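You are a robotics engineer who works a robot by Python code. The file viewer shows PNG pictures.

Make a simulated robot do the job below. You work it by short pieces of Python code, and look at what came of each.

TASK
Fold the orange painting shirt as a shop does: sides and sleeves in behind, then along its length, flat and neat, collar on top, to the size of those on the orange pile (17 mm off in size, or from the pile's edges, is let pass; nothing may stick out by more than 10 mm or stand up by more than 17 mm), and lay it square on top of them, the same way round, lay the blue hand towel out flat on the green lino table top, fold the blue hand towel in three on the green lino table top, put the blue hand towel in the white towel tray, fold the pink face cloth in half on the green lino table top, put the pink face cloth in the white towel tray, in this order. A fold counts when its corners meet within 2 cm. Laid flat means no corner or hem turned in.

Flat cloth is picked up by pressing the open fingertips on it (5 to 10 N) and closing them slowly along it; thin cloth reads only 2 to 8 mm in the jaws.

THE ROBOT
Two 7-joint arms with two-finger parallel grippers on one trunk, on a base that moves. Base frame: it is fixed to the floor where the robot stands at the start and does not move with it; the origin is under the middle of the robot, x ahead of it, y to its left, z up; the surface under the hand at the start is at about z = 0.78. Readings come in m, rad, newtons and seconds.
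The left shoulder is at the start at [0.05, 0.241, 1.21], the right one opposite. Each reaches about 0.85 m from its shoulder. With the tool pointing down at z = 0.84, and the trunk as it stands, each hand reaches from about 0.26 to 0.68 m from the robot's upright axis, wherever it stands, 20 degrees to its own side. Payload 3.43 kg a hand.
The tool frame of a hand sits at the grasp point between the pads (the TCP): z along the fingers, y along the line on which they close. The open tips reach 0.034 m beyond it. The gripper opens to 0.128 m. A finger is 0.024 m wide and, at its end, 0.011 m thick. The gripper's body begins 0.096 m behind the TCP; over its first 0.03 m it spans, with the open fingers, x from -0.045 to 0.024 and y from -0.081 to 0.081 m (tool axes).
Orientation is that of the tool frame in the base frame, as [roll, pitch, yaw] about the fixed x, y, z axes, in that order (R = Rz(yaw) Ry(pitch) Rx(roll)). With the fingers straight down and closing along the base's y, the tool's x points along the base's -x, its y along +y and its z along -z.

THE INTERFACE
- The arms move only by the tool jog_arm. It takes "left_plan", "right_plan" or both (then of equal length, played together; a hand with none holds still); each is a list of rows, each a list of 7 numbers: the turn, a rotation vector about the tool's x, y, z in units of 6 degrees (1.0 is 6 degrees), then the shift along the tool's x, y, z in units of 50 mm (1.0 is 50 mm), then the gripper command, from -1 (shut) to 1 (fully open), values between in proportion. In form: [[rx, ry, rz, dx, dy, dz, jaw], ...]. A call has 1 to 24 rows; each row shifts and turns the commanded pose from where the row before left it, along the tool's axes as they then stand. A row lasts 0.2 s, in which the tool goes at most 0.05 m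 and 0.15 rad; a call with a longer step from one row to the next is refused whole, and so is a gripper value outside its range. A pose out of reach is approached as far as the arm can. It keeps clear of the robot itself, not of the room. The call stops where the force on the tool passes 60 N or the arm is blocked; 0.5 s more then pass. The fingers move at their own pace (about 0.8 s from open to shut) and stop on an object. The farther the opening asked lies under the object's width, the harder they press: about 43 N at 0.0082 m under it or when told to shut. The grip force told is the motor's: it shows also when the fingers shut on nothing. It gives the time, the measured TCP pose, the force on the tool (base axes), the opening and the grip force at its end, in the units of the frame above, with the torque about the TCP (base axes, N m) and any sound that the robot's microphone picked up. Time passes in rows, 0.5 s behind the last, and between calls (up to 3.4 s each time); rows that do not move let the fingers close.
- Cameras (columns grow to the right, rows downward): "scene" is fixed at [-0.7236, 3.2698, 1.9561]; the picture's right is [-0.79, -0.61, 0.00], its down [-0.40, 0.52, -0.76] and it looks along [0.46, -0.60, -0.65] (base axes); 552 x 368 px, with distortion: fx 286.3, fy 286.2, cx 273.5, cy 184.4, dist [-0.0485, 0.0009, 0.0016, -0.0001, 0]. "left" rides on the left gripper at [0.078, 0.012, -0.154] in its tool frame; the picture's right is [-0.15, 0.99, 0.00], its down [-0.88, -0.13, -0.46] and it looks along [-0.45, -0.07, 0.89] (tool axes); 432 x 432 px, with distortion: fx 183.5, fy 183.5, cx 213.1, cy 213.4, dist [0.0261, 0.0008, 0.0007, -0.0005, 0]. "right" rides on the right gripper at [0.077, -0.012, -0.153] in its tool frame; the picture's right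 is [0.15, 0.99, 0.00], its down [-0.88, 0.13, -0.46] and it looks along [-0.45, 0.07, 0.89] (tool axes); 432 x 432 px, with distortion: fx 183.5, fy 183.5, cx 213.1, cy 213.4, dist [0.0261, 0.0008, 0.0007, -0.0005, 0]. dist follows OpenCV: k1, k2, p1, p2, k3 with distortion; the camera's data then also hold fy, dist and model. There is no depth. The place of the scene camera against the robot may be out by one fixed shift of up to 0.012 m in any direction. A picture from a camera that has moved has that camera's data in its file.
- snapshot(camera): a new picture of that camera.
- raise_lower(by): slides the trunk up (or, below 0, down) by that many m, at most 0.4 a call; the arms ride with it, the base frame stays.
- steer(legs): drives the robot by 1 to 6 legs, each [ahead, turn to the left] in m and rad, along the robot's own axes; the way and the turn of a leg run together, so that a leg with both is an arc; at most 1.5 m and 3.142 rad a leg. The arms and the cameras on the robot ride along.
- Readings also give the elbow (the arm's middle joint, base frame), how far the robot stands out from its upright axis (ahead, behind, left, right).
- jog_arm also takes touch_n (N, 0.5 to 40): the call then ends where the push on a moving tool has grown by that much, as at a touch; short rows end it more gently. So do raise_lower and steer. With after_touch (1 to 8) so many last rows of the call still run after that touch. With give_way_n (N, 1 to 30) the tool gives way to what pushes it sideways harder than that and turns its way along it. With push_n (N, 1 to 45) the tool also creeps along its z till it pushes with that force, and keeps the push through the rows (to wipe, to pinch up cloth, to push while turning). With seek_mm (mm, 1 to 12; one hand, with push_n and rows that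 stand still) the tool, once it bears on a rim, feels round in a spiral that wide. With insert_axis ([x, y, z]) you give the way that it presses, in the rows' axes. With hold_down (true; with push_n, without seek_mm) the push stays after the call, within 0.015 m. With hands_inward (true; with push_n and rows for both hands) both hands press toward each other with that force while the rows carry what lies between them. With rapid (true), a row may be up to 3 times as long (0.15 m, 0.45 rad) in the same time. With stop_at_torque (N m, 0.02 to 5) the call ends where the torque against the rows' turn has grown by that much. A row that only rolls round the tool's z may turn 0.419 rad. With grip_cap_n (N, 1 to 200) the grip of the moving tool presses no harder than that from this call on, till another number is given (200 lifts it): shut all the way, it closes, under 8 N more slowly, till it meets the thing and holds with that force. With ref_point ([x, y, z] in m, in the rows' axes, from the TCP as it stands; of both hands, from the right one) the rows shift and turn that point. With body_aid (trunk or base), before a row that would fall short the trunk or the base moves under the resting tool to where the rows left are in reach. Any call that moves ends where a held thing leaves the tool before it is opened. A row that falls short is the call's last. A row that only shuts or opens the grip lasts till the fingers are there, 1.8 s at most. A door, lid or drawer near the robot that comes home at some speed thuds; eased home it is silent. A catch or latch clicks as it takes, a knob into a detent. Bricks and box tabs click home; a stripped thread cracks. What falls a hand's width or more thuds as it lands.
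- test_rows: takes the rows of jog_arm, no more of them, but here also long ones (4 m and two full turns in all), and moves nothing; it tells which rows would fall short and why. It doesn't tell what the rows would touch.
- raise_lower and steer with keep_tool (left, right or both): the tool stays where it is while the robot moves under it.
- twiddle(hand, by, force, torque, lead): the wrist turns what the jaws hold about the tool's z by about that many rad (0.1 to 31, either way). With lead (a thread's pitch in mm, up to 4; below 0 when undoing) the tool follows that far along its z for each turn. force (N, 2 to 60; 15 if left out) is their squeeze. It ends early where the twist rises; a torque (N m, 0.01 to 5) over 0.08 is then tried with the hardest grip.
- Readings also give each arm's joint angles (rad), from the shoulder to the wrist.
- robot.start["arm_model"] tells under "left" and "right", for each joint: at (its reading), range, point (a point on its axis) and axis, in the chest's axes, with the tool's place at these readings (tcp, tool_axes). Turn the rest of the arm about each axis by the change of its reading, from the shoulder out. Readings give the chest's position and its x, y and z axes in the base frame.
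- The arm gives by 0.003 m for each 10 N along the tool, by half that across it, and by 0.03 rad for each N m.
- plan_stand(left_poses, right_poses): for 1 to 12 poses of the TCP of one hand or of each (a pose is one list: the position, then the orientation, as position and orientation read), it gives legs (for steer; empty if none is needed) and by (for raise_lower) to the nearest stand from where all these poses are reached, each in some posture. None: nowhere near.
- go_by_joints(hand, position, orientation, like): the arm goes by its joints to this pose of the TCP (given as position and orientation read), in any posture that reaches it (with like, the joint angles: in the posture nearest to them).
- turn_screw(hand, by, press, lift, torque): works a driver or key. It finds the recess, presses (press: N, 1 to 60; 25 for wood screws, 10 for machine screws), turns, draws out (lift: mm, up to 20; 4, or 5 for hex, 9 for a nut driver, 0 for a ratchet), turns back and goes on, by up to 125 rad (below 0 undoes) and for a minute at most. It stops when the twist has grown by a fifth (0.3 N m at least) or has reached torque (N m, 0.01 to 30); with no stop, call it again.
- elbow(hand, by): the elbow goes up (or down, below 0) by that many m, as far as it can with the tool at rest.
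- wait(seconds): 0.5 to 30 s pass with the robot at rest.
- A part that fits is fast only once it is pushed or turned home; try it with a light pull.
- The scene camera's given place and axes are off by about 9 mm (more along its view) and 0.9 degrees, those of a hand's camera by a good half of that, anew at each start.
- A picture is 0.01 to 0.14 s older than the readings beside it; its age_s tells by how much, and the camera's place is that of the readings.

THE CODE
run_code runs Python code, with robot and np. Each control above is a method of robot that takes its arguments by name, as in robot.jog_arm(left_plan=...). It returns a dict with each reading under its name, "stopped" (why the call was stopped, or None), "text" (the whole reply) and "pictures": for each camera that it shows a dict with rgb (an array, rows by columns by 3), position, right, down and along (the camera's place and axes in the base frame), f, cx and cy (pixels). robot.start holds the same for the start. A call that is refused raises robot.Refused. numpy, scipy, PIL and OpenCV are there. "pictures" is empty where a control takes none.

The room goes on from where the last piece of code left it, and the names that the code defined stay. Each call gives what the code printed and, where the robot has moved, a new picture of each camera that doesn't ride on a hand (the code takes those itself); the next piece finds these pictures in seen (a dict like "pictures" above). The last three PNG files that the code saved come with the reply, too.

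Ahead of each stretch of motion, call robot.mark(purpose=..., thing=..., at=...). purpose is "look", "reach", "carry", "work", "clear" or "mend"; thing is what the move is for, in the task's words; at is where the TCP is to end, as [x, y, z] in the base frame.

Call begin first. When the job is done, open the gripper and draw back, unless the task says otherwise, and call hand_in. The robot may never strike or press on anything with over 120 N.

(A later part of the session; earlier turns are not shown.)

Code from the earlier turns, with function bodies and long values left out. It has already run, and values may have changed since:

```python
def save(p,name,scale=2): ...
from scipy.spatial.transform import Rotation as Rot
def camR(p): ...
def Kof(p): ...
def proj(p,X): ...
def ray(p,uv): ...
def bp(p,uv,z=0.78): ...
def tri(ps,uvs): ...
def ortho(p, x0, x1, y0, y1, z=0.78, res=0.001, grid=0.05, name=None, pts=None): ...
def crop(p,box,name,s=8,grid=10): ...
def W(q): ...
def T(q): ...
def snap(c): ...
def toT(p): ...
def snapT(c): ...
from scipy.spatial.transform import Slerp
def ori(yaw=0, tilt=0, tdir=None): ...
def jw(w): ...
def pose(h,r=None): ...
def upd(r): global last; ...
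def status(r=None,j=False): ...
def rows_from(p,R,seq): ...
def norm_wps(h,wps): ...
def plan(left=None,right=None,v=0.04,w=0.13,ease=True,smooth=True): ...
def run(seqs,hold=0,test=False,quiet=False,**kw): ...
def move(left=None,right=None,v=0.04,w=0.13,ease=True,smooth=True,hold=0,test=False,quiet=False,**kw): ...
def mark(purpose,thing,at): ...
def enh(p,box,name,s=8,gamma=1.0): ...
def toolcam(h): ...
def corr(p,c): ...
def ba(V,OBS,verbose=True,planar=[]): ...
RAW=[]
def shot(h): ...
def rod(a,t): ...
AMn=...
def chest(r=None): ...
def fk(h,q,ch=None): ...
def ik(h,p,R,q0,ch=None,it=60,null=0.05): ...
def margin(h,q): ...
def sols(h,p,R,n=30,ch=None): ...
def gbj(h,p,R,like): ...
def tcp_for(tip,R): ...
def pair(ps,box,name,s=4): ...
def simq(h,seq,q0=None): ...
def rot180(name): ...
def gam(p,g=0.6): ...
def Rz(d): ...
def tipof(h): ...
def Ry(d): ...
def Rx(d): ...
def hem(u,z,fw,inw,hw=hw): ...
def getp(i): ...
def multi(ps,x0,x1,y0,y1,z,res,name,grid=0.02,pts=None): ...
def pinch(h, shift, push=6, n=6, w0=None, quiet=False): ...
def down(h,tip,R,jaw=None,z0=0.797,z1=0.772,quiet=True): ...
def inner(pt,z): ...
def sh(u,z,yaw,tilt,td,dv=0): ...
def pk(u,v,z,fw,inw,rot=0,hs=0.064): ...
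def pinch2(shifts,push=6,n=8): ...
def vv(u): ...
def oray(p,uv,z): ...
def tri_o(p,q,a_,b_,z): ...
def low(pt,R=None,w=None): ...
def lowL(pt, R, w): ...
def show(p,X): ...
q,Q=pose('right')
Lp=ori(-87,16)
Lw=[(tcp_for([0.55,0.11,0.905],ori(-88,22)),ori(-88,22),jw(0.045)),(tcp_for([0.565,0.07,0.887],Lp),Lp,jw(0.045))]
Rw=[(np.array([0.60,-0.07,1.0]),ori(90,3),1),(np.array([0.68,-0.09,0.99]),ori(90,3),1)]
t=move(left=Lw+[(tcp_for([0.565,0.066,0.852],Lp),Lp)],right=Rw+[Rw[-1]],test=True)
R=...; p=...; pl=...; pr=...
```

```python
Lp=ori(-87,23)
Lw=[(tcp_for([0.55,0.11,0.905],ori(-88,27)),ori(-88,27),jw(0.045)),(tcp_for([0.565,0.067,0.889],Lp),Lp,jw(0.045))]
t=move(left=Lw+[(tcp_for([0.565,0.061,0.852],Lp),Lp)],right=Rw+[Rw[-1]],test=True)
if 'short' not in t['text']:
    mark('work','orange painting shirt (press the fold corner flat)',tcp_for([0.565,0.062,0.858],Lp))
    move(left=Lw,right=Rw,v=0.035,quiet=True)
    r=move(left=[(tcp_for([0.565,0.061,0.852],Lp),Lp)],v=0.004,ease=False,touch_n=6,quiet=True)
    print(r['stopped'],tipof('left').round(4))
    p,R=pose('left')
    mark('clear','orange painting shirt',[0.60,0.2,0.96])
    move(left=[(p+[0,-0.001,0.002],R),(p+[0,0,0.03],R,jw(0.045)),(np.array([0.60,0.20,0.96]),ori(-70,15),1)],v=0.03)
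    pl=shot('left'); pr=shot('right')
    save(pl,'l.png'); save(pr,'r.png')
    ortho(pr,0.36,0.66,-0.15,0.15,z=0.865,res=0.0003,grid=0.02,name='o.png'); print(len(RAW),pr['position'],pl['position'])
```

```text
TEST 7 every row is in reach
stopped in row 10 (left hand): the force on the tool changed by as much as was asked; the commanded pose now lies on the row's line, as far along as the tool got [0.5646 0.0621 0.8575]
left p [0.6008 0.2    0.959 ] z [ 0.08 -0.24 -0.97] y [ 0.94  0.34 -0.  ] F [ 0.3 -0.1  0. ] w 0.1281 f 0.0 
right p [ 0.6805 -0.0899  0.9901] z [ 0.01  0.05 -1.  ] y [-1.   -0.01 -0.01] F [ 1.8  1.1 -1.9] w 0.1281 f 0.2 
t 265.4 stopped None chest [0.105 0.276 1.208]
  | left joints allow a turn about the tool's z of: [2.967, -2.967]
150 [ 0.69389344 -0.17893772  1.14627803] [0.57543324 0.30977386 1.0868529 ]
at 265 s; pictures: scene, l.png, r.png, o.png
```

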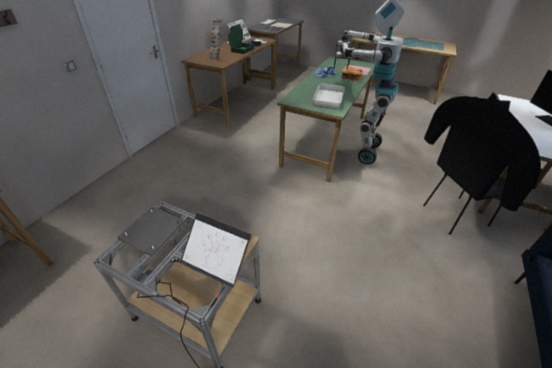

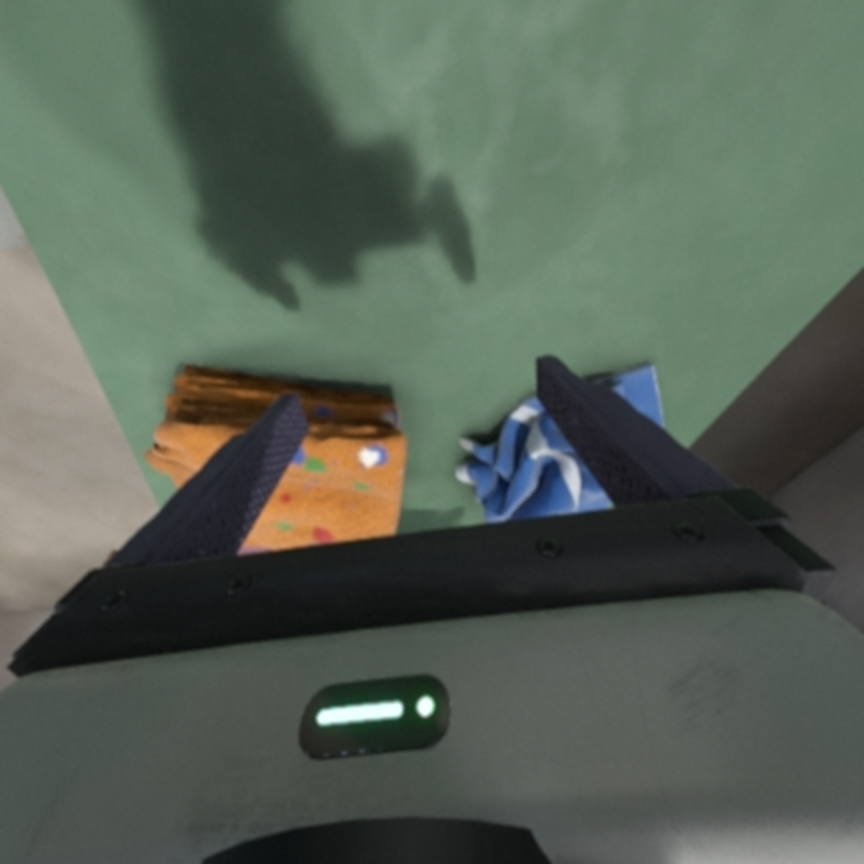

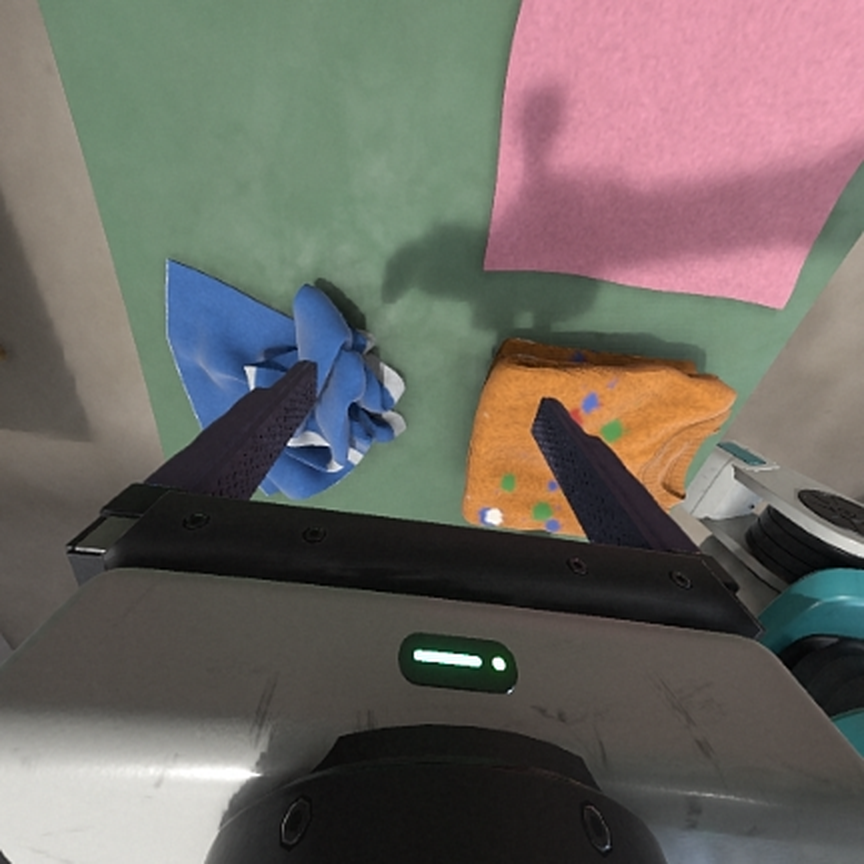

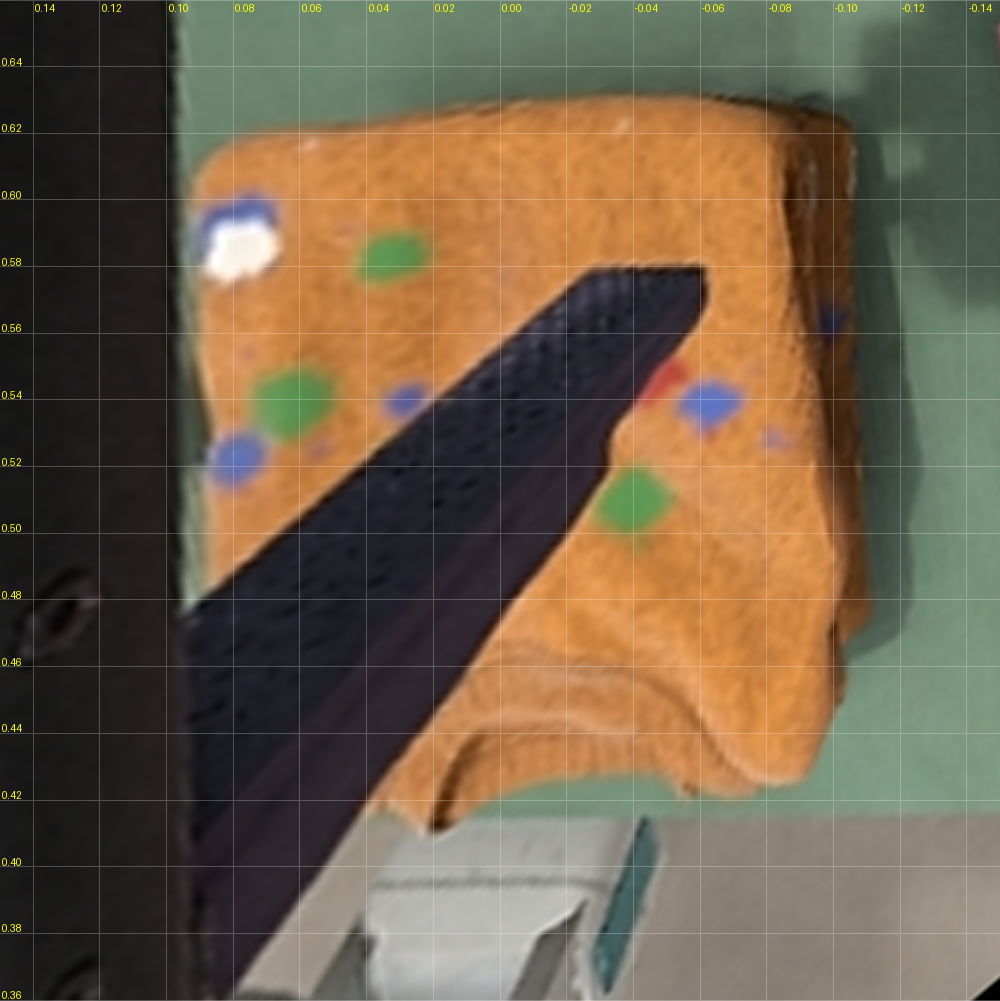

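```python
def blob(p,c,r,kind):
    x,y=c; im=p['rgb'][int(y-r):int(y+r)+1,int(x-r):int(x+r)+1].astype(float)
    s={'b':im[...,2]-im[...,0]+60,'g':im[...,1]-im[...,0]+30,'w':im[...,2]-150}[kind]; s=np.clip(s,0,None)**2
    yy,xx=np.mgrid[:s.shape[0],:s.shape[1]]
    return (int(x-r)+(s*xx).sum()/s.sum(), int(y-r)+(s*yy).sum()/s.sum())
for nm,a,b,k in [('white',(185,228.5),(247,258.5),'w'),('blueL',(149,229),(276.5,263),'b'),('greenL',(158,232.5),(271.5,256),'g'),('greenfar',(180.5,243.5),(254.5,241.5),'g'),('greenR',(142,263.5),(306,214.5),'g')]:
    X,e=tri([pl,pr],[blob(pl,a,5,k),blob(pr,b,5,k)]); print(nm,X.round(4),np.round(e,1))
import cv2
from scipy.ndimage import uniform_filter, gaussian_filter
def orth_raw(p,u0,u1,v0,v1,z,res):
    U,V=np.meshgrid(np.arange(u1,u0,-res),np.arange(v1,v0,-res),indexing='ij')
    uv=proj(p,np.stack([U.ravel(),V.ravel(),np.full(U.size,z)],1)).astype(np.float32)
    return cv2.remap(p['rgb'],uv[:,0].reshape(U.shape),uv[:,1].reshape(U.shape),cv2.INTER_CUBIC).astype(float)
def sweep(pa,pb,box,zs,res=0.001,win=15):
    S=[]
    for z in zs:
        a=np.log(orth_raw(pa,*box,z,res).mean(2)+5); b=np.log(orth_raw(pb,*box,z,res).mean(2)+5)
        a=gaussian_filter(a,0.8)-gaussian_filter(a,3); b=gaussian_filter(b,0.8)-gaussian_filter(b,3)
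        a=np.tanh(a/0.02); b=np.tanh(b/0.02)
        S.append(uniform_filter(a*b,win)/np.sqrt(uniform_filter(a*a,win)*uniform_filter(b*b,win)+1e-9))
    S=np.array(S); return np.array(zs)[S.argmax(0)],S.max(0)
Z,C=sweep(getp(147),getp(149),(0.395,0.625,-0.105,0.105),np.arange(0.845,0.895,0.001))
np.set_printoptions(linewidth=200)
print('v',np.round(0.105-np.arange(10,210,15)*0.001,3))
for i in range(8,230,14): print(round(0.625-i*0.001,3),' '.join('%4d'%round((Z[i,j]-0.8)*1000) if C[i,j]>0.5 else '   .' for j in range(10,210,15)))
crop(pr,(70,120,215,260),'c.png',s=7,grid=10); crop(getp(143),(0,60,140,225),'c2.png',s=7,grid=10); crop(getp(142),(290,110,432,260),'c3.png',s=7,grid=10)
```

```text
white [0.5863 0.0769 0.8668] [0.4 0.4]
blueL [0.5263 0.0744 0.8722] [0.4 0.3]
greenL [0.5396 0.0605 0.868 ] [0.4 0.3]
greenfar [0.5818 0.033  0.8643] [0.5 0.4]
greenR [ 0.5101 -0.0405  0.8656] [0.1 0.1]
v [ 0.095  0.08   0.065  0.05   0.035  0.02   0.005 -0.01  -0.025 -0.04  -0.055 -0.07  -0.085 -0.1  ]
0.617   55    .   55   52    .   54   57   58    .   61   63   66   84   66
0.603    .   69    .   64   62   56   57   60   63   64   65   69    .    .
0.589    .   65    .   64   61   54   55   62   64    .    .   70   65    .
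0.575    .   69    .   61   59   53    .    .    .    .    .   71   63    .
0.561   63    .    .   60   58   54    .    .    .    .    .   71   61   55
0.547   71    .   66   61   59    .    .    .    .    .   70   69   60    .
0.533   73    .   65   60   59    .    .    .    .    .   69   68   67   50
0.519   74   66   67    .    .    .    .    .    .   60    .   67   66    .
0.505    .   81    .    .    .    .    .    .    .   61   60   62   61   46
0.491    .   81    .    .    .    .    .    .   66   63   59   59   59   45
0.477    .   87    .    .    .    .    .    .   67   66   63   58   56   46
0.463    .    .    .    .    .    .    .   65   66   64   64   63   48   58
0.449    .    .    .    .   45    .    .    .   79   62   62   65   62   56
0.435   92    .    .    .   45   59    .   81   52    .   62   63   64   92
0.421    .    .    .    .   45   66   74   45    .   57   60    .   60    .
0.407   51    .    .    .   75   59   65   84   66    .    .    .    .    .
at 265 s; pictures: c.png, c2.png, c3.png
```

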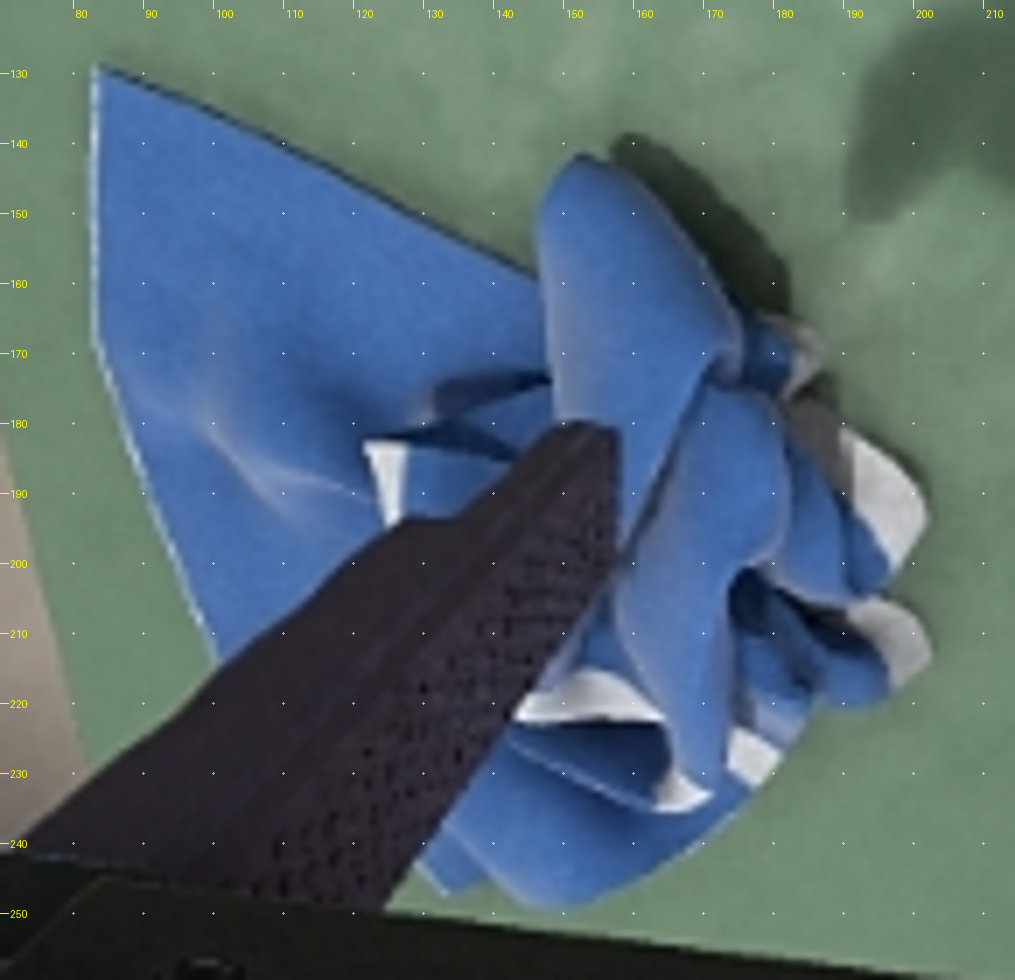

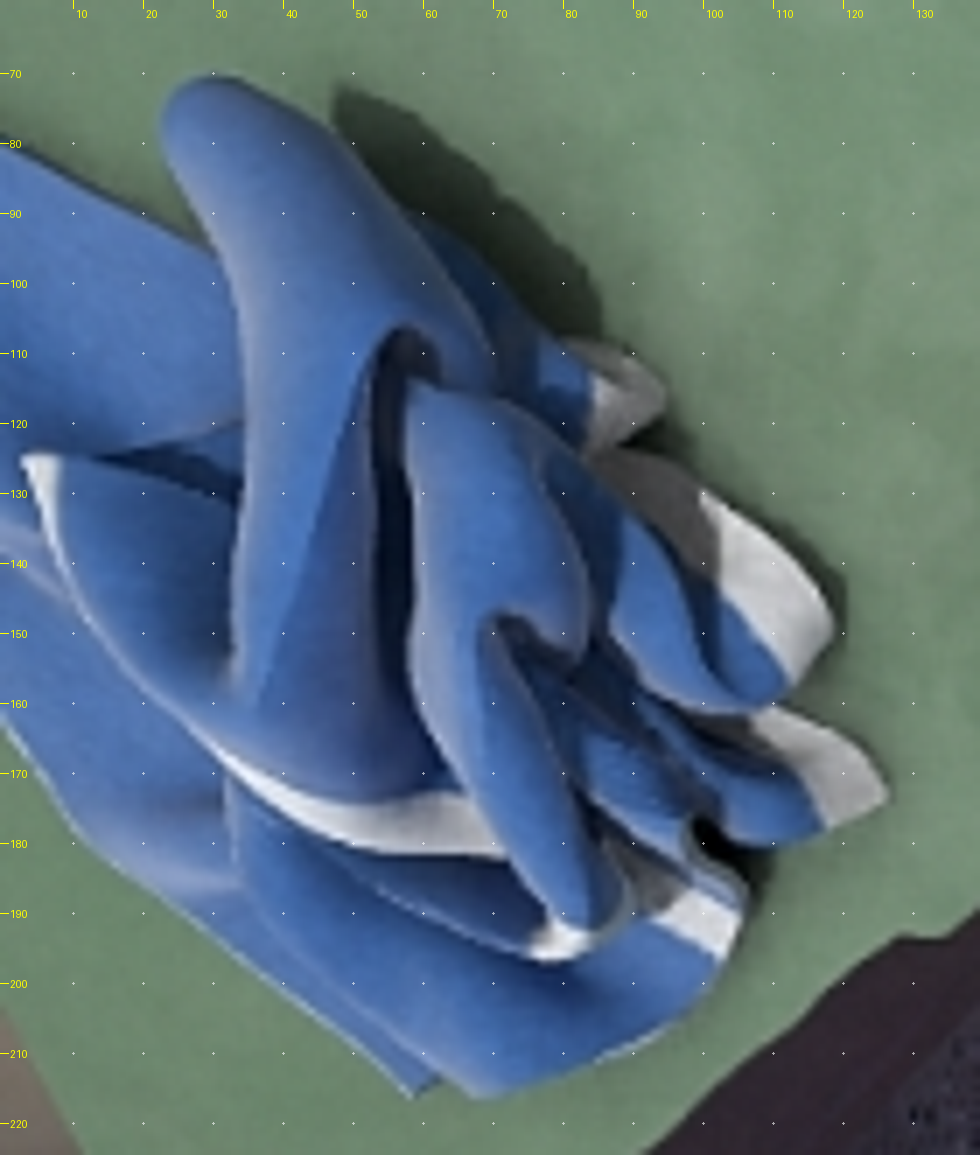

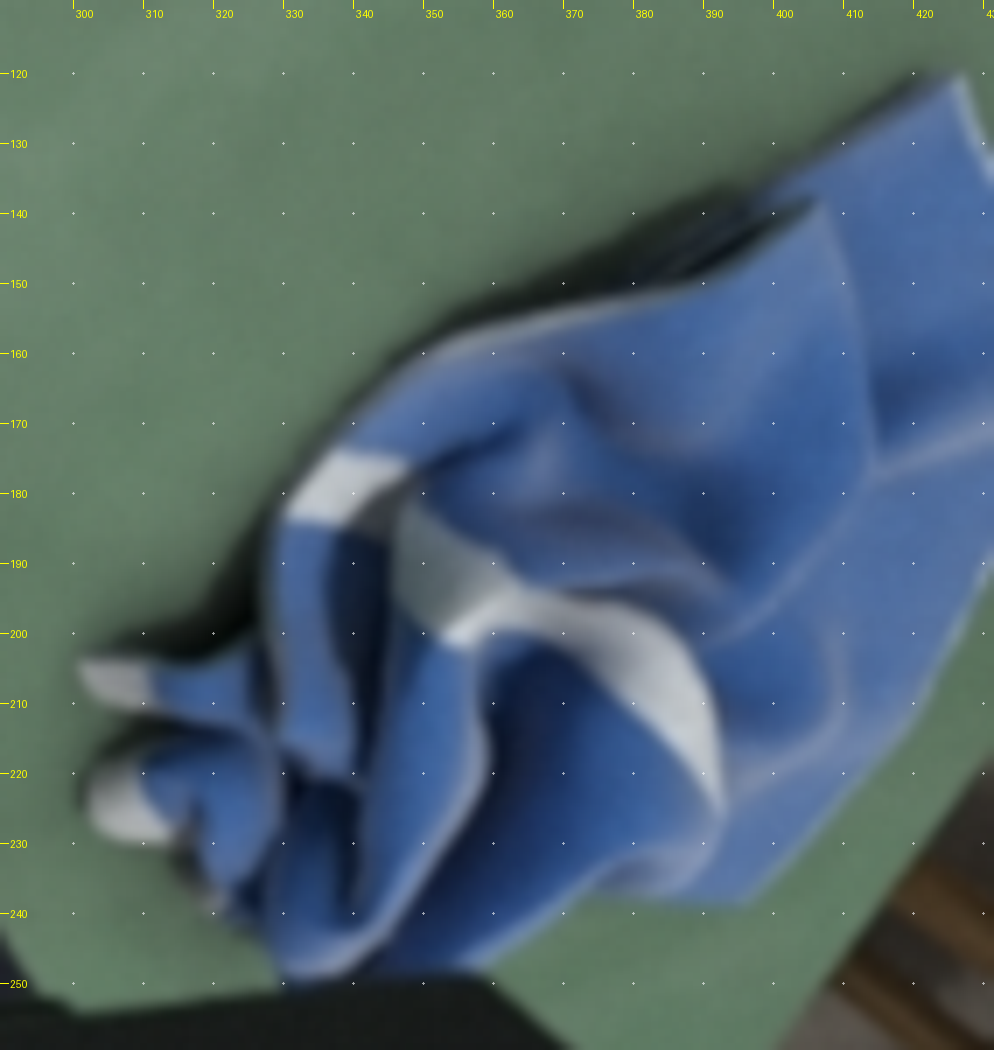

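```python
good=[]
for i in range(len(RAW)):
    p=getp(i)
    try:
        uv=proj(p,np.array([[0.88,-0.16,0.78],[0.85,0.165,0.78],[0.92,0,0.78]]))
    except Exception as e: continue
    d=np.array([[0.88,-0.16,0.78],[0.85,0.165,0.78],[0.92,0,0.78]])-p['position']
    if (d@p['along']>0).all() and (uv[:,0]>5).all() and (uv[:,0]<427).all() and (uv[:,1]<255).all() and (uv[:,1]>5).all():
        good.append(i); print(i,p['position'].round(2),uv.round(0).tolist())
multi([getp(i) for i in (149,148,142,147)],0.62,1.0,-0.22,0.22,0.782,0.0008,'m.png',grid=0.05)
```

```text
6 [0.48 0.48 1.34] [[212.0, 88.0], [286.0, 52.0], [249.0, 87.0]]
8 [0.48 0.48 1.34] [[212.0, 88.0], [286.0, 52.0], [249.0, 87.0]]
10 [0.48 0.48 1.34] [[212.0, 88.0], [286.0, 52.0], [249.0, 87.0]]
13 [0.58 0.57 1.35] [[298.0, 125.0], [368.0, 53.0], [337.0, 106.0]]
20 [0.61 0.69 1.23] [[269.0, 117.0], [286.0, 53.0], [290.0, 91.0]]
22 [0.6  0.74 1.07] [[273.0, 81.0], [300.0, 26.0], [299.0, 57.0]]
24 [0.6  0.74 1.07] [[273.0, 81.0], [300.0, 26.0], [299.0, 57.0]]
26 [0.6  0.74 1.07] [[273.0, 81.0], [300.0, 26.0], [299.0, 57.0]]
28 [0.6  0.74 1.07] [[273.0, 81.0], [300.0, 26.0], [299.0, 57.0]]
30 [0.6  0.74 1.07] [[273.0, 81.0], [300.0, 26.0], [299.0, 57.0]]
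32 [0.6  0.74 1.07] [[273.0, 81.0], [300.0, 26.0], [299.0, 57.0]]
34 [0.61 0.66 1.08] [[300.0, 89.0], [338.0, 17.0], [333.0, 59.0]]
37 [0.57 0.3  1.49] [[333.0, 130.0], [266.0, 77.0], [314.0, 91.0]]
39 [0.57 0.3  1.49] [[333.0, 130.0], [266.0, 77.0], [314.0, 91.0]]
41 [0.55 0.31 1.49] [[317.0, 183.0], [281.0, 115.0], [313.0, 145.0]]
43 [0.55 0.31 1.49] [[317.0, 183.0], [281.0, 115.0], [313.0, 145.0]]
44 [0.6  0.52 1.4 ] [[234.0, 218.0], [223.0, 163.0], [240.0, 191.0]]
55 [0.45 0.14 1.14] [[57.0, 214.0], [182.0, 237.0], [122.0, 239.0]]
112 [0.54 0.18 1.18] [[268.0, 191.0], [271.0, 61.0], [286.0, 137.0]]
113 [ 0.55 -0.18  1.19] [[146.0, 46.0], [159.0, 186.0], [136.0, 124.0]]
121 [ 0.3  -0.15  1.01] [[52.0, 167.0], [170.0, 211.0], [114.0, 197.0]]
123 [ 0.3  -0.15  1.01] [[52.0, 167.0], [170.0, 211.0], [114.0, 197.0]]
142 [0.53 0.27 1.09] [[366.0, 254.0], [423.0, 118.0], [415.0, 201.0]]
149 [ 0.69 -0.18  1.15] [[104.0, 95.0], [134.0, 245.0], [95.0, 181.0]]
at 265 s; pictures: none, as the robot has not moved
```

View /dev/null/m.png

```text
The path /dev/null/m.png does not exist. Please provide a valid path.
```

```python
import os; print(os.getcwd(), [f for f in os.listdir('.') if f.endswith('.png')][:30])
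ortho(getp(113),0.62,1.0,-0.22,0.22,z=0.782,res=0.0005,grid=0.05,name='o1.png')
ortho(getp(112),0.62,1.0,-0.22,0.22,z=0.782,res=0.0005,grid=0.05,name='o2.png')
ortho(getp(149),0.62,1.0,-0.22,0.22,z=0.782,res=0.0005,grid=0.05,name='o3.png')
print(bp(getp(149),(83,128.5),0.782), bp(getp(149),(133.5,247.5),0.782), bp(getp(143),(58.5,216),0.782), bp(getp(142),(426.5,120),0.782))
```

```text
/workdir/runs/start0 ['r.png', 'c2.png', 'c.png', 's.png', 'l.png', 'c3.png', 'o.png', 'm.png']
[[ 0.92416988 -0.1009168   0.782     ]] [[0.84993582 0.1703513  0.782     ]] [[0.85000093 0.17093895 0.782     ]] [[0.85470383 0.16239332 0.782     ]]
at 265 s; pictures: o1.png, o2.png, o3.png
```

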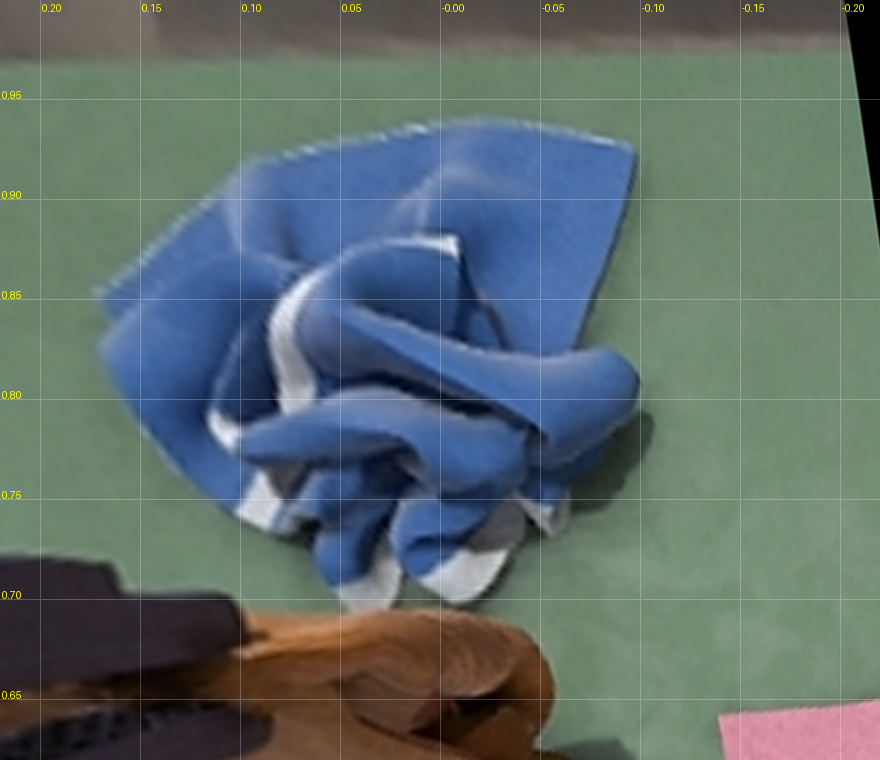

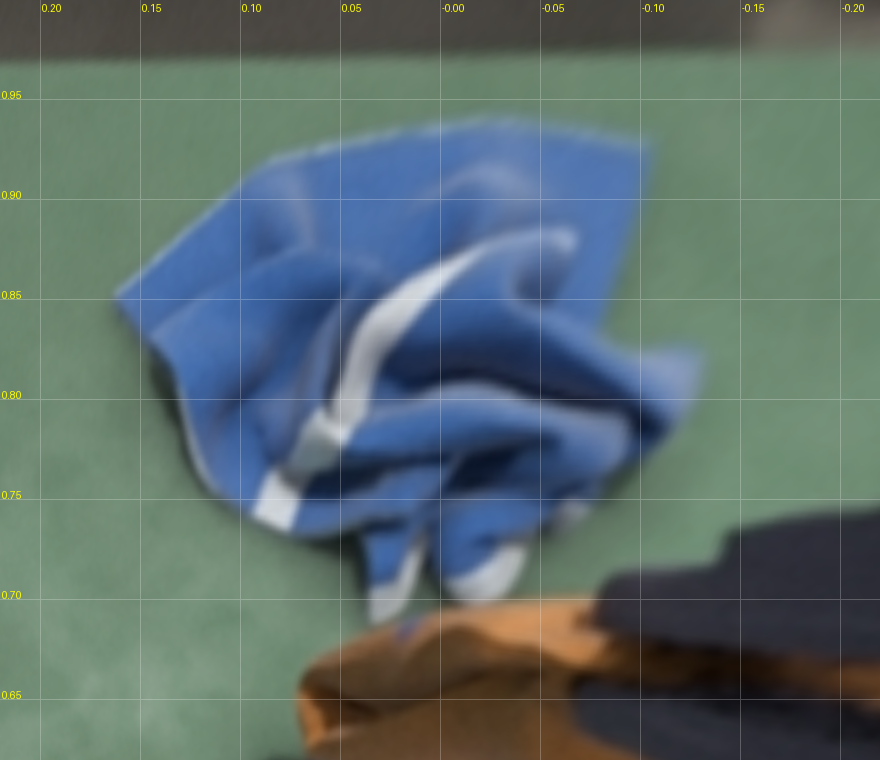

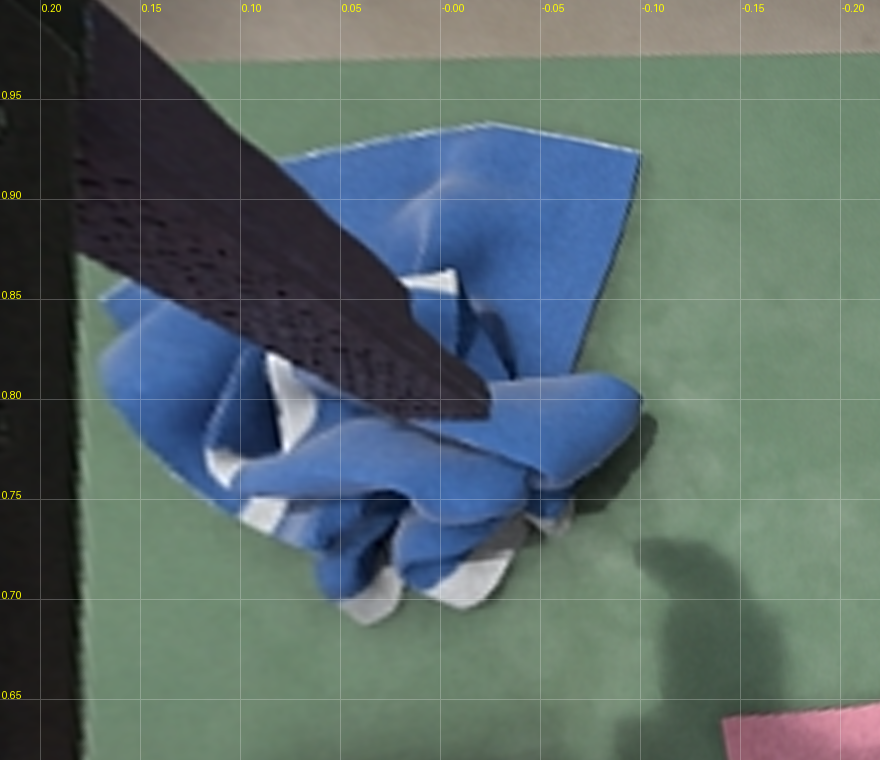

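```python
RA=ori(-3,45); RB=ori(-35,50)
dz=np.array([0,0,0.16])
A0=np.array([0.912,-0.092,0.78]); B0=np.array([0.858,0.158,0.78])
Lw=[(np.array([0.70,0.22,1.0]),ori(-50,32),jw(0.06)),(tcp_for(B0+dz+[0,0,0.05],RB),RB,jw(0.04))]
Rw=[(np.array([0.78,-0.09,1.0]),ori(40,25),jw(0.06)),(tcp_for(A0+dz+[0,0,0.05],RA),RA,jw(0.04))]
L2=[(tcp_for(B0+dz,RB),RB)]; R2=[(tcp_for(A0+dz,RA),RA)]
s=plan(left=Lw+L2,right=Rw+R2)
qL=simq('left',s['left']); qR=simq('right',s['right']); print(qL,qR)
t=move(left=Lw+L2,right=Rw+R2,test=True)
def simpath(h,wps,q0,n=8,ch=None):
    q=np.array(q0,float)
    for (p0,R0),(p1,R1) in zip(wps[:-1],wps[1:]):
        sl=Slerp([0,1],Rot.from_matrix([R0,R1])); worst=0; mm=9
        for a in np.linspace(0,1,n+1)[1:]:
            q,e,el=ik(h,p0+(p1-p0)*a,sl(a).as_matrix(),q,ch,it=20,null=0.02); worst=max(worst,e); mm=min(mm,margin(h,q))
        print(' ',h,p1.round(2),q.round(2),'err %.3f m %.2f'%(worst,mm),el.round(2))
    return q
def tp(u,v,z,R): return (tcp_for([u,v,z],R),R)
simpath('left',[L2[0],tp(0.84,0.24,1.12,ori(-45,65)),tp(0.86,0.43,1.30,ori(-45,80)),tp(0.62,0.43,1.04,ori(-80,50)),tp(0.37,0.43,0.79,ori(-105,30))],qL[0])
simpath('right',[R2[0],tp(0.86,-0.04,1.12,ori(20,65)),tp(0.86,0.15,1.30,ori(45,80)),tp(0.62,0.15,1.04,ori(100,45)),tp(0.37,0.15,0.79,ori(160,25))],qR[0])
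print(AMn['left']['rng'].round(2))
```

```text
(array([ 1.35, -0.17, -1.42,  0.55,  1.19, -0.61,  0.14]), np.float64(0.0), np.float64(0.23), array([0.45, 0.45, 1.15])) (array([ 1.35,  0.61, -1.35,  0.79,  1.13, -0.75,  0.36]), np.float64(0.0), np.float64(0.37), array([ 0.42, -0.12,  1.15]))
TEST 16 every row is in reach
  left [0.82 0.26 1.13] [ 1.44  0.33 -1.24  1.18  1.34 -0.65  0.  ] err 0.000 m 0.33 [0.45 0.61 1.17]
  left [0.84 0.45 1.31] [ 1.49  0.57 -0.84  1.04  1.77 -0.85 -0.56] err 0.000 m 0.79 [0.42 0.68 1.2 ]
  left [0.62 0.46 1.06] [ 1.07  0.92 -0.84  1.62  1.93 -1.3  -0.86] err 0.000 m 0.70 [0.33 0.76 1.13]
  left [0.37 0.45 0.82] [ 0.59  1.15 -1.16  2.18  1.42 -1.06 -1.  ] err 0.000 m 0.33 [0.23 0.8  1.09]
  right [ 0.83 -0.05  1.13] [ 1.35  0.99 -1.15  1.37  1.39 -0.64  0.02] err 0.000 m 0.89 [ 0.35 -0.21  1.18]
  right [0.84 0.13 1.31] [ 1.5   0.63 -0.91  1.14  1.74 -0.79 -0.45] err 0.000 m 1.03 [ 0.42 -0.13  1.2 ]
  right [0.62 0.13 1.06] [ 1.25  0.76 -0.97  1.36  1.99 -1.57 -1.12] err 0.000 m 0.44 [ 0.39 -0.16  1.15]
  right [0.38 0.15 0.82] [ 1.    0.78 -1.48  1.98  1.51 -1.45 -1.61] err 0.000 m 0.44 [ 0.36 -0.16  1.08]
[[-1.15  2.97]
 [-0.4   2.57]
 [-2.57  2.57]
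 [ 0.03  2.51]
 [-2.86  2.86]
 [-2.01  2.01]
 [-3.    3.  ]]
at 265 s; pictures: scene
```

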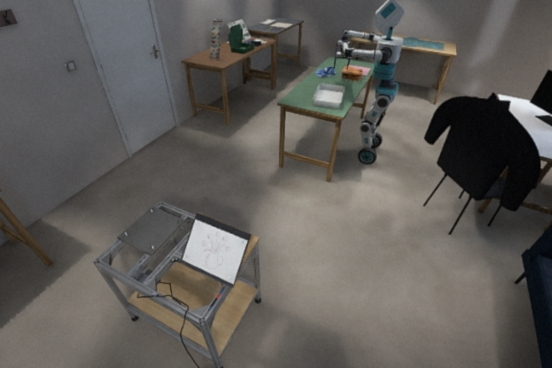

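```python
mark('reach','blue hand towel (two corners of its short end)',tcp_for(A0+[0,0,0.05],RA))
move(left=Lw,right=Rw,quiet=True)
pl0=shot('left'); pr0=shot('right')
r=upd(robot.raise_lower(by=-0.16)); status(r,j=True); print([l for l in r['text'].split('\n') if l.startswith('stands')])
pl=shot('left'); pr=shot('right')
save(pl,'l.png'); save(pr,'r.png'); save(pl0,'l0.png'); print(len(RAW))
```

```text
left p [0.836  0.1736 0.8536] z [ 0.63 -0.44 -0.64] y [0.57 0.82 0.01] F [-1.2  1.  -0.9] w 0.04 f 0.0 ('q', [1.454, -0.124, -1.489, 0.649, 1.243, -0.674, 0.23], 'elb', array([0.45, 0.47, 1.02]))
right p [ 0.8883 -0.0909  0.8556] z [ 0.71 -0.03 -0.71] y [ 0.05  1.   -0.  ] F [-0.6 -1.6 -4.5] w 0.0403 f 0.0 ('q', [1.41, 0.625, -1.304, 0.827, 1.121, -0.853, 0.335], 'elb', array([ 0.42, -0.12,  1.01]))
t 271.7 stopped None chest [0.105 0.276 1.052]
['stands out: [0.81, 0.28, 0.3, 0.47]']
154
at 272 s; pictures: scene, l.png, r.png, l0.png
```

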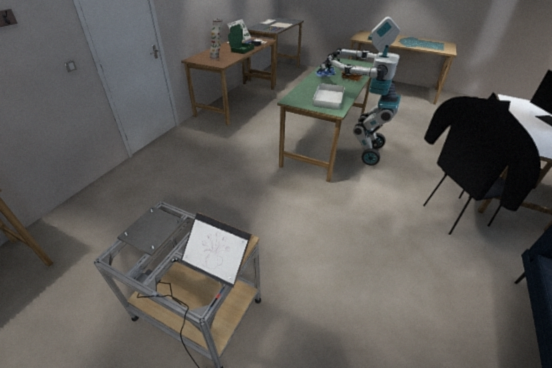

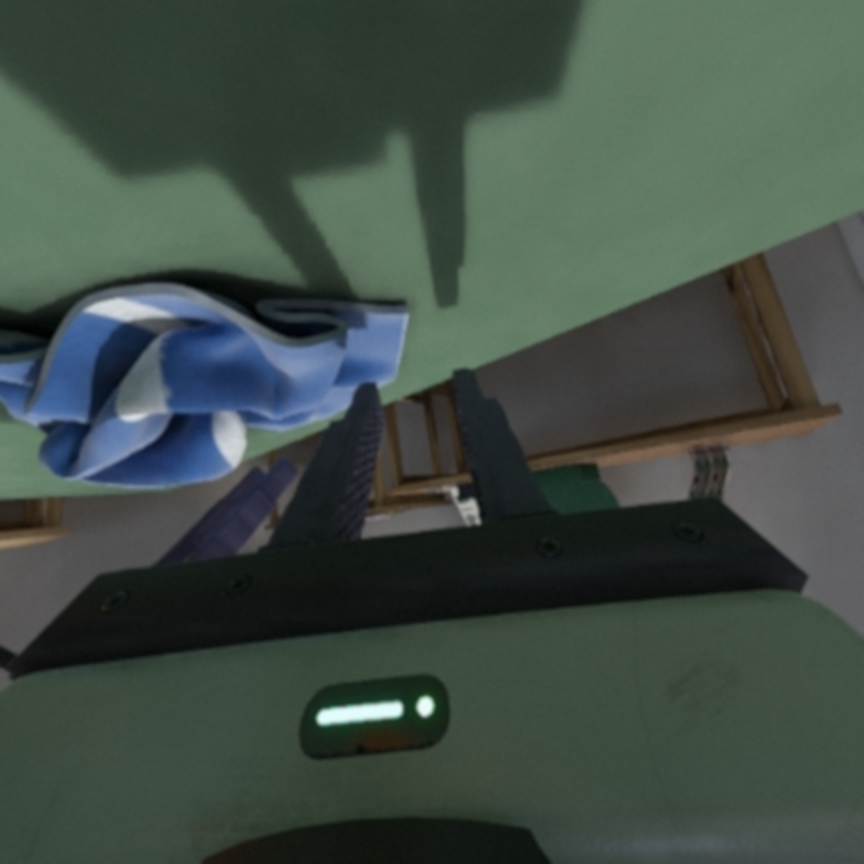

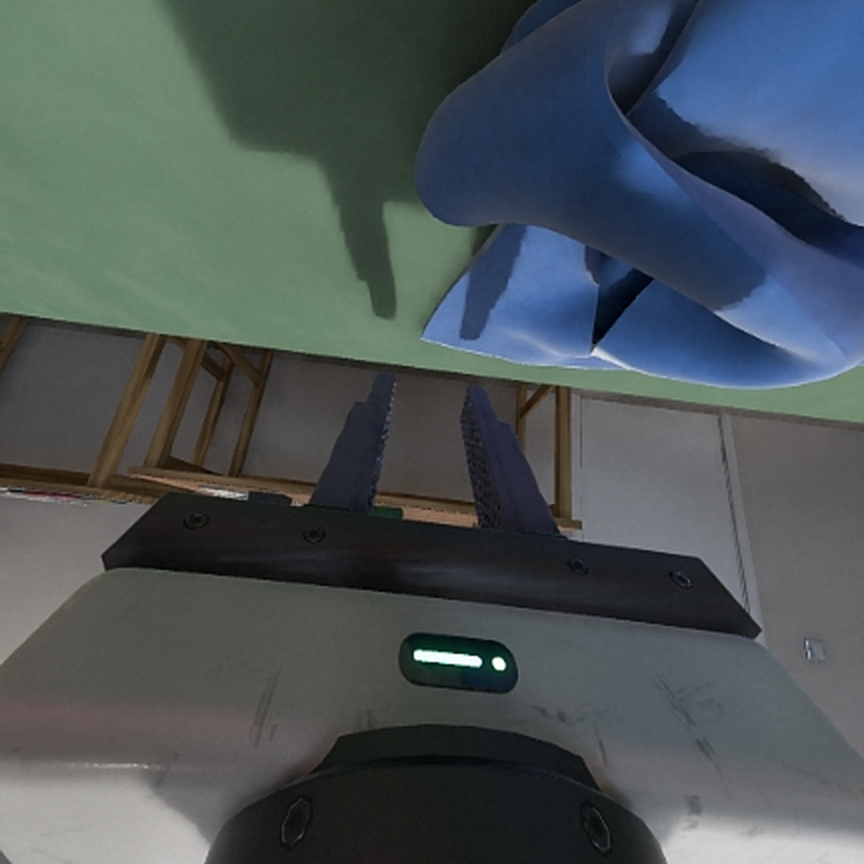

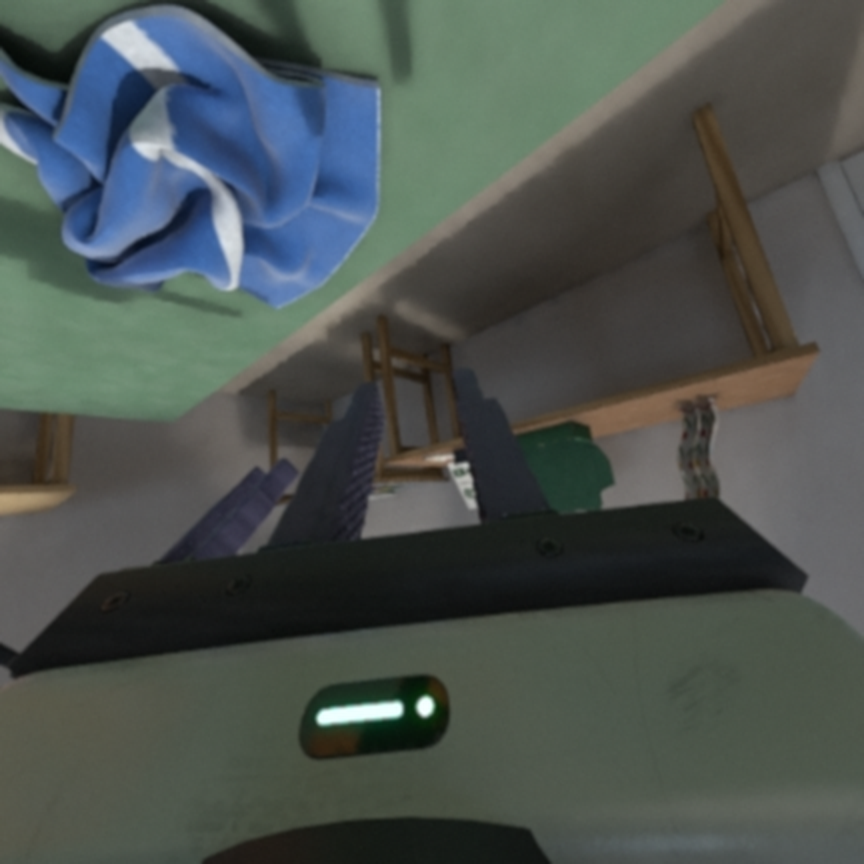

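```python
print('B',tri([pl0,pl],[(190,40),(204,152)]),bp(pl0,(190,40),0.783),bp(pl,(204,152),0.783))
print('fold nose',tri([pl0,pl],[(162,42),(172,163)]))
print('A',bp(pr,(210.5,169.5),0.783),tri([getp(149),pr],[(83,128.5),(210.5,169.5)]))
ortho(pl0,0.78,0.94,0.06,0.22,z=0.783,res=0.0002,grid=0.02,name='o1.png')
ortho(pr0,0.80,0.98,-0.16,0.02,z=0.783,res=0.0002,grid=0.02,name='o2.png')
```

```text
B (array([0.85341362, 0.16399829, 0.78053823]), [0.01599769464013165, 0.050055671538506485]) [[0.85212293 0.16507429 0.783     ]] [[0.85020135 0.16648082 0.783     ]]
fold nose (array([0.82302521, 0.14451945, 0.79555751]), [0.29866661475095685, 0.3658075725106312])
A [[ 0.9323535  -0.10137452  0.783     ]] (array([ 0.9191778 , -0.10188043,  0.79049227]), [0.529240669935824, 0.7043523319724689])
at 272 s; pictures: o1.png, o2.png
```

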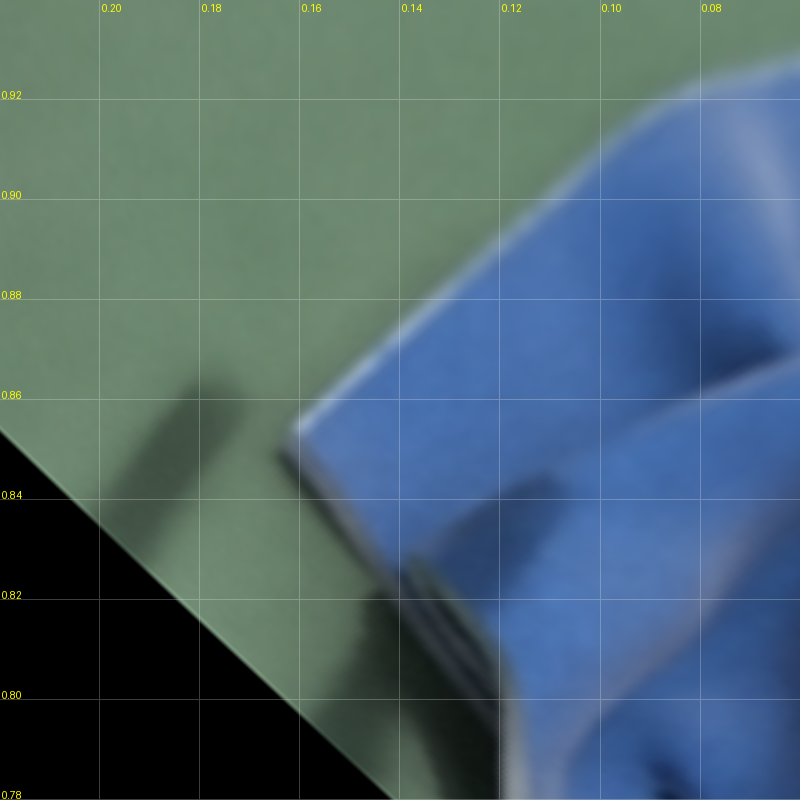

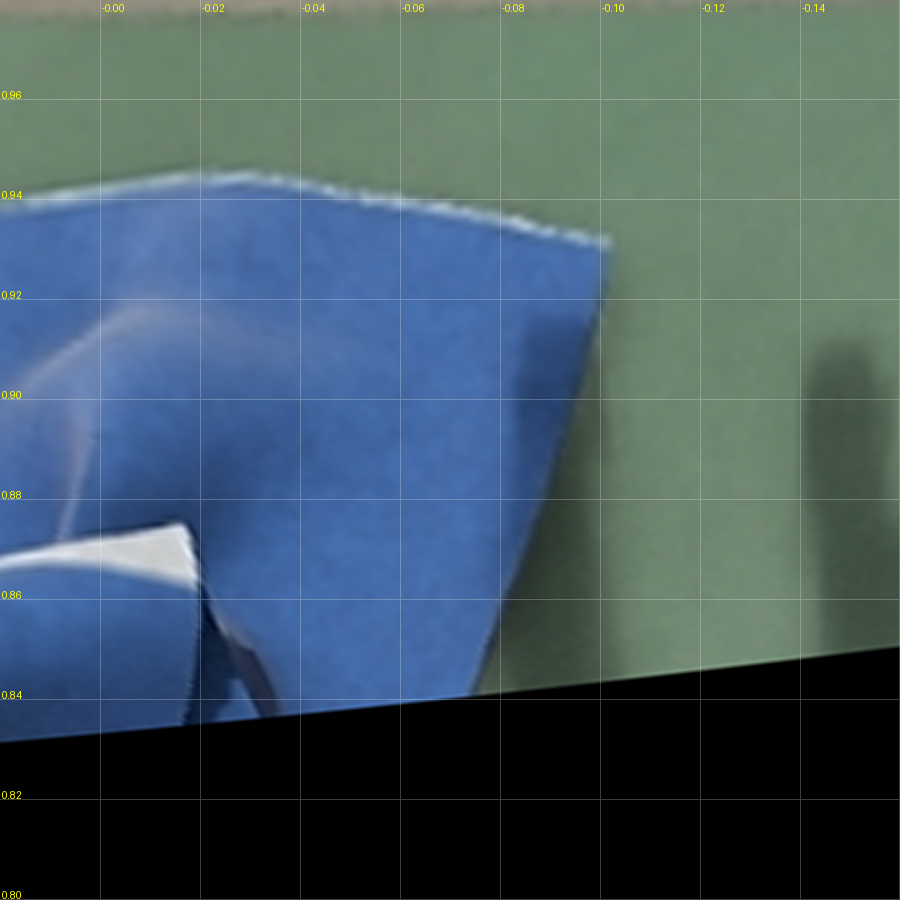

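```python
Bt=np.array([0.8668,0.145]); At=np.array([0.9175,-0.0915])
mark('reach','blue hand towel (two corners of its short end)',tcp_for([*At,0.79],RA))
move(left=[(tcp_for([*Bt,0.815],RB),RB),(tcp_for([*Bt,0.80],RB),RB)],right=[(tcp_for([*At,0.815],RA),RA),(tcp_for([*At,0.80],RA),RA)],v=0.015,quiet=True)
for h,t_,R in (('left',Bt,RB),('right',At,RA)):
    r=move(**{h:[(tcp_for([*t_,0.78],R),R)]},v=0.003,ease=False,touch_n=5,quiet=True); print(h,tipof(h).round(4),r['stopped'] is not None)
pl=shot('left'); pr=shot('right')
crop(pl,(140,130,290,250),'c.png',s=6,grid=10); crop(pr,(140,130,290,250),'c2.png',s=6,grid=10); status()
```

```text
left [0.8666 0.145  0.7983] False
right [ 0.9179 -0.0909  0.7916] True
left p [0.8451 0.16   0.8202] z [ 0.63 -0.44 -0.64] y [ 0.57  0.82 -0.  ] F [ 1.4 -0.9  0.4] w 0.04 f 0.0 
right p [ 0.8937 -0.0899  0.8155] z [ 0.71 -0.03 -0.7 ] y [0.05 1.   0.01] F [-1.  -2.7  1. ] w 0.0402 f 0.1 
t 276.3 stopped stopped in row 6 (right hand): the force on the tool changed by as much as was asked; the commanded pose now lies on the row's line, as far along as the tool got chest [0.105 0.276 1.052]
  | right joints allow a turn about the tool's z of: [2.793, -3.316] | stopped in row 6 (right hand): the force on the tool changed by as much as was asked; the commanded pose now lies on the row's line, as far along as the tool got
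at 276 s; pictures: scene, c.png, c2.png
```

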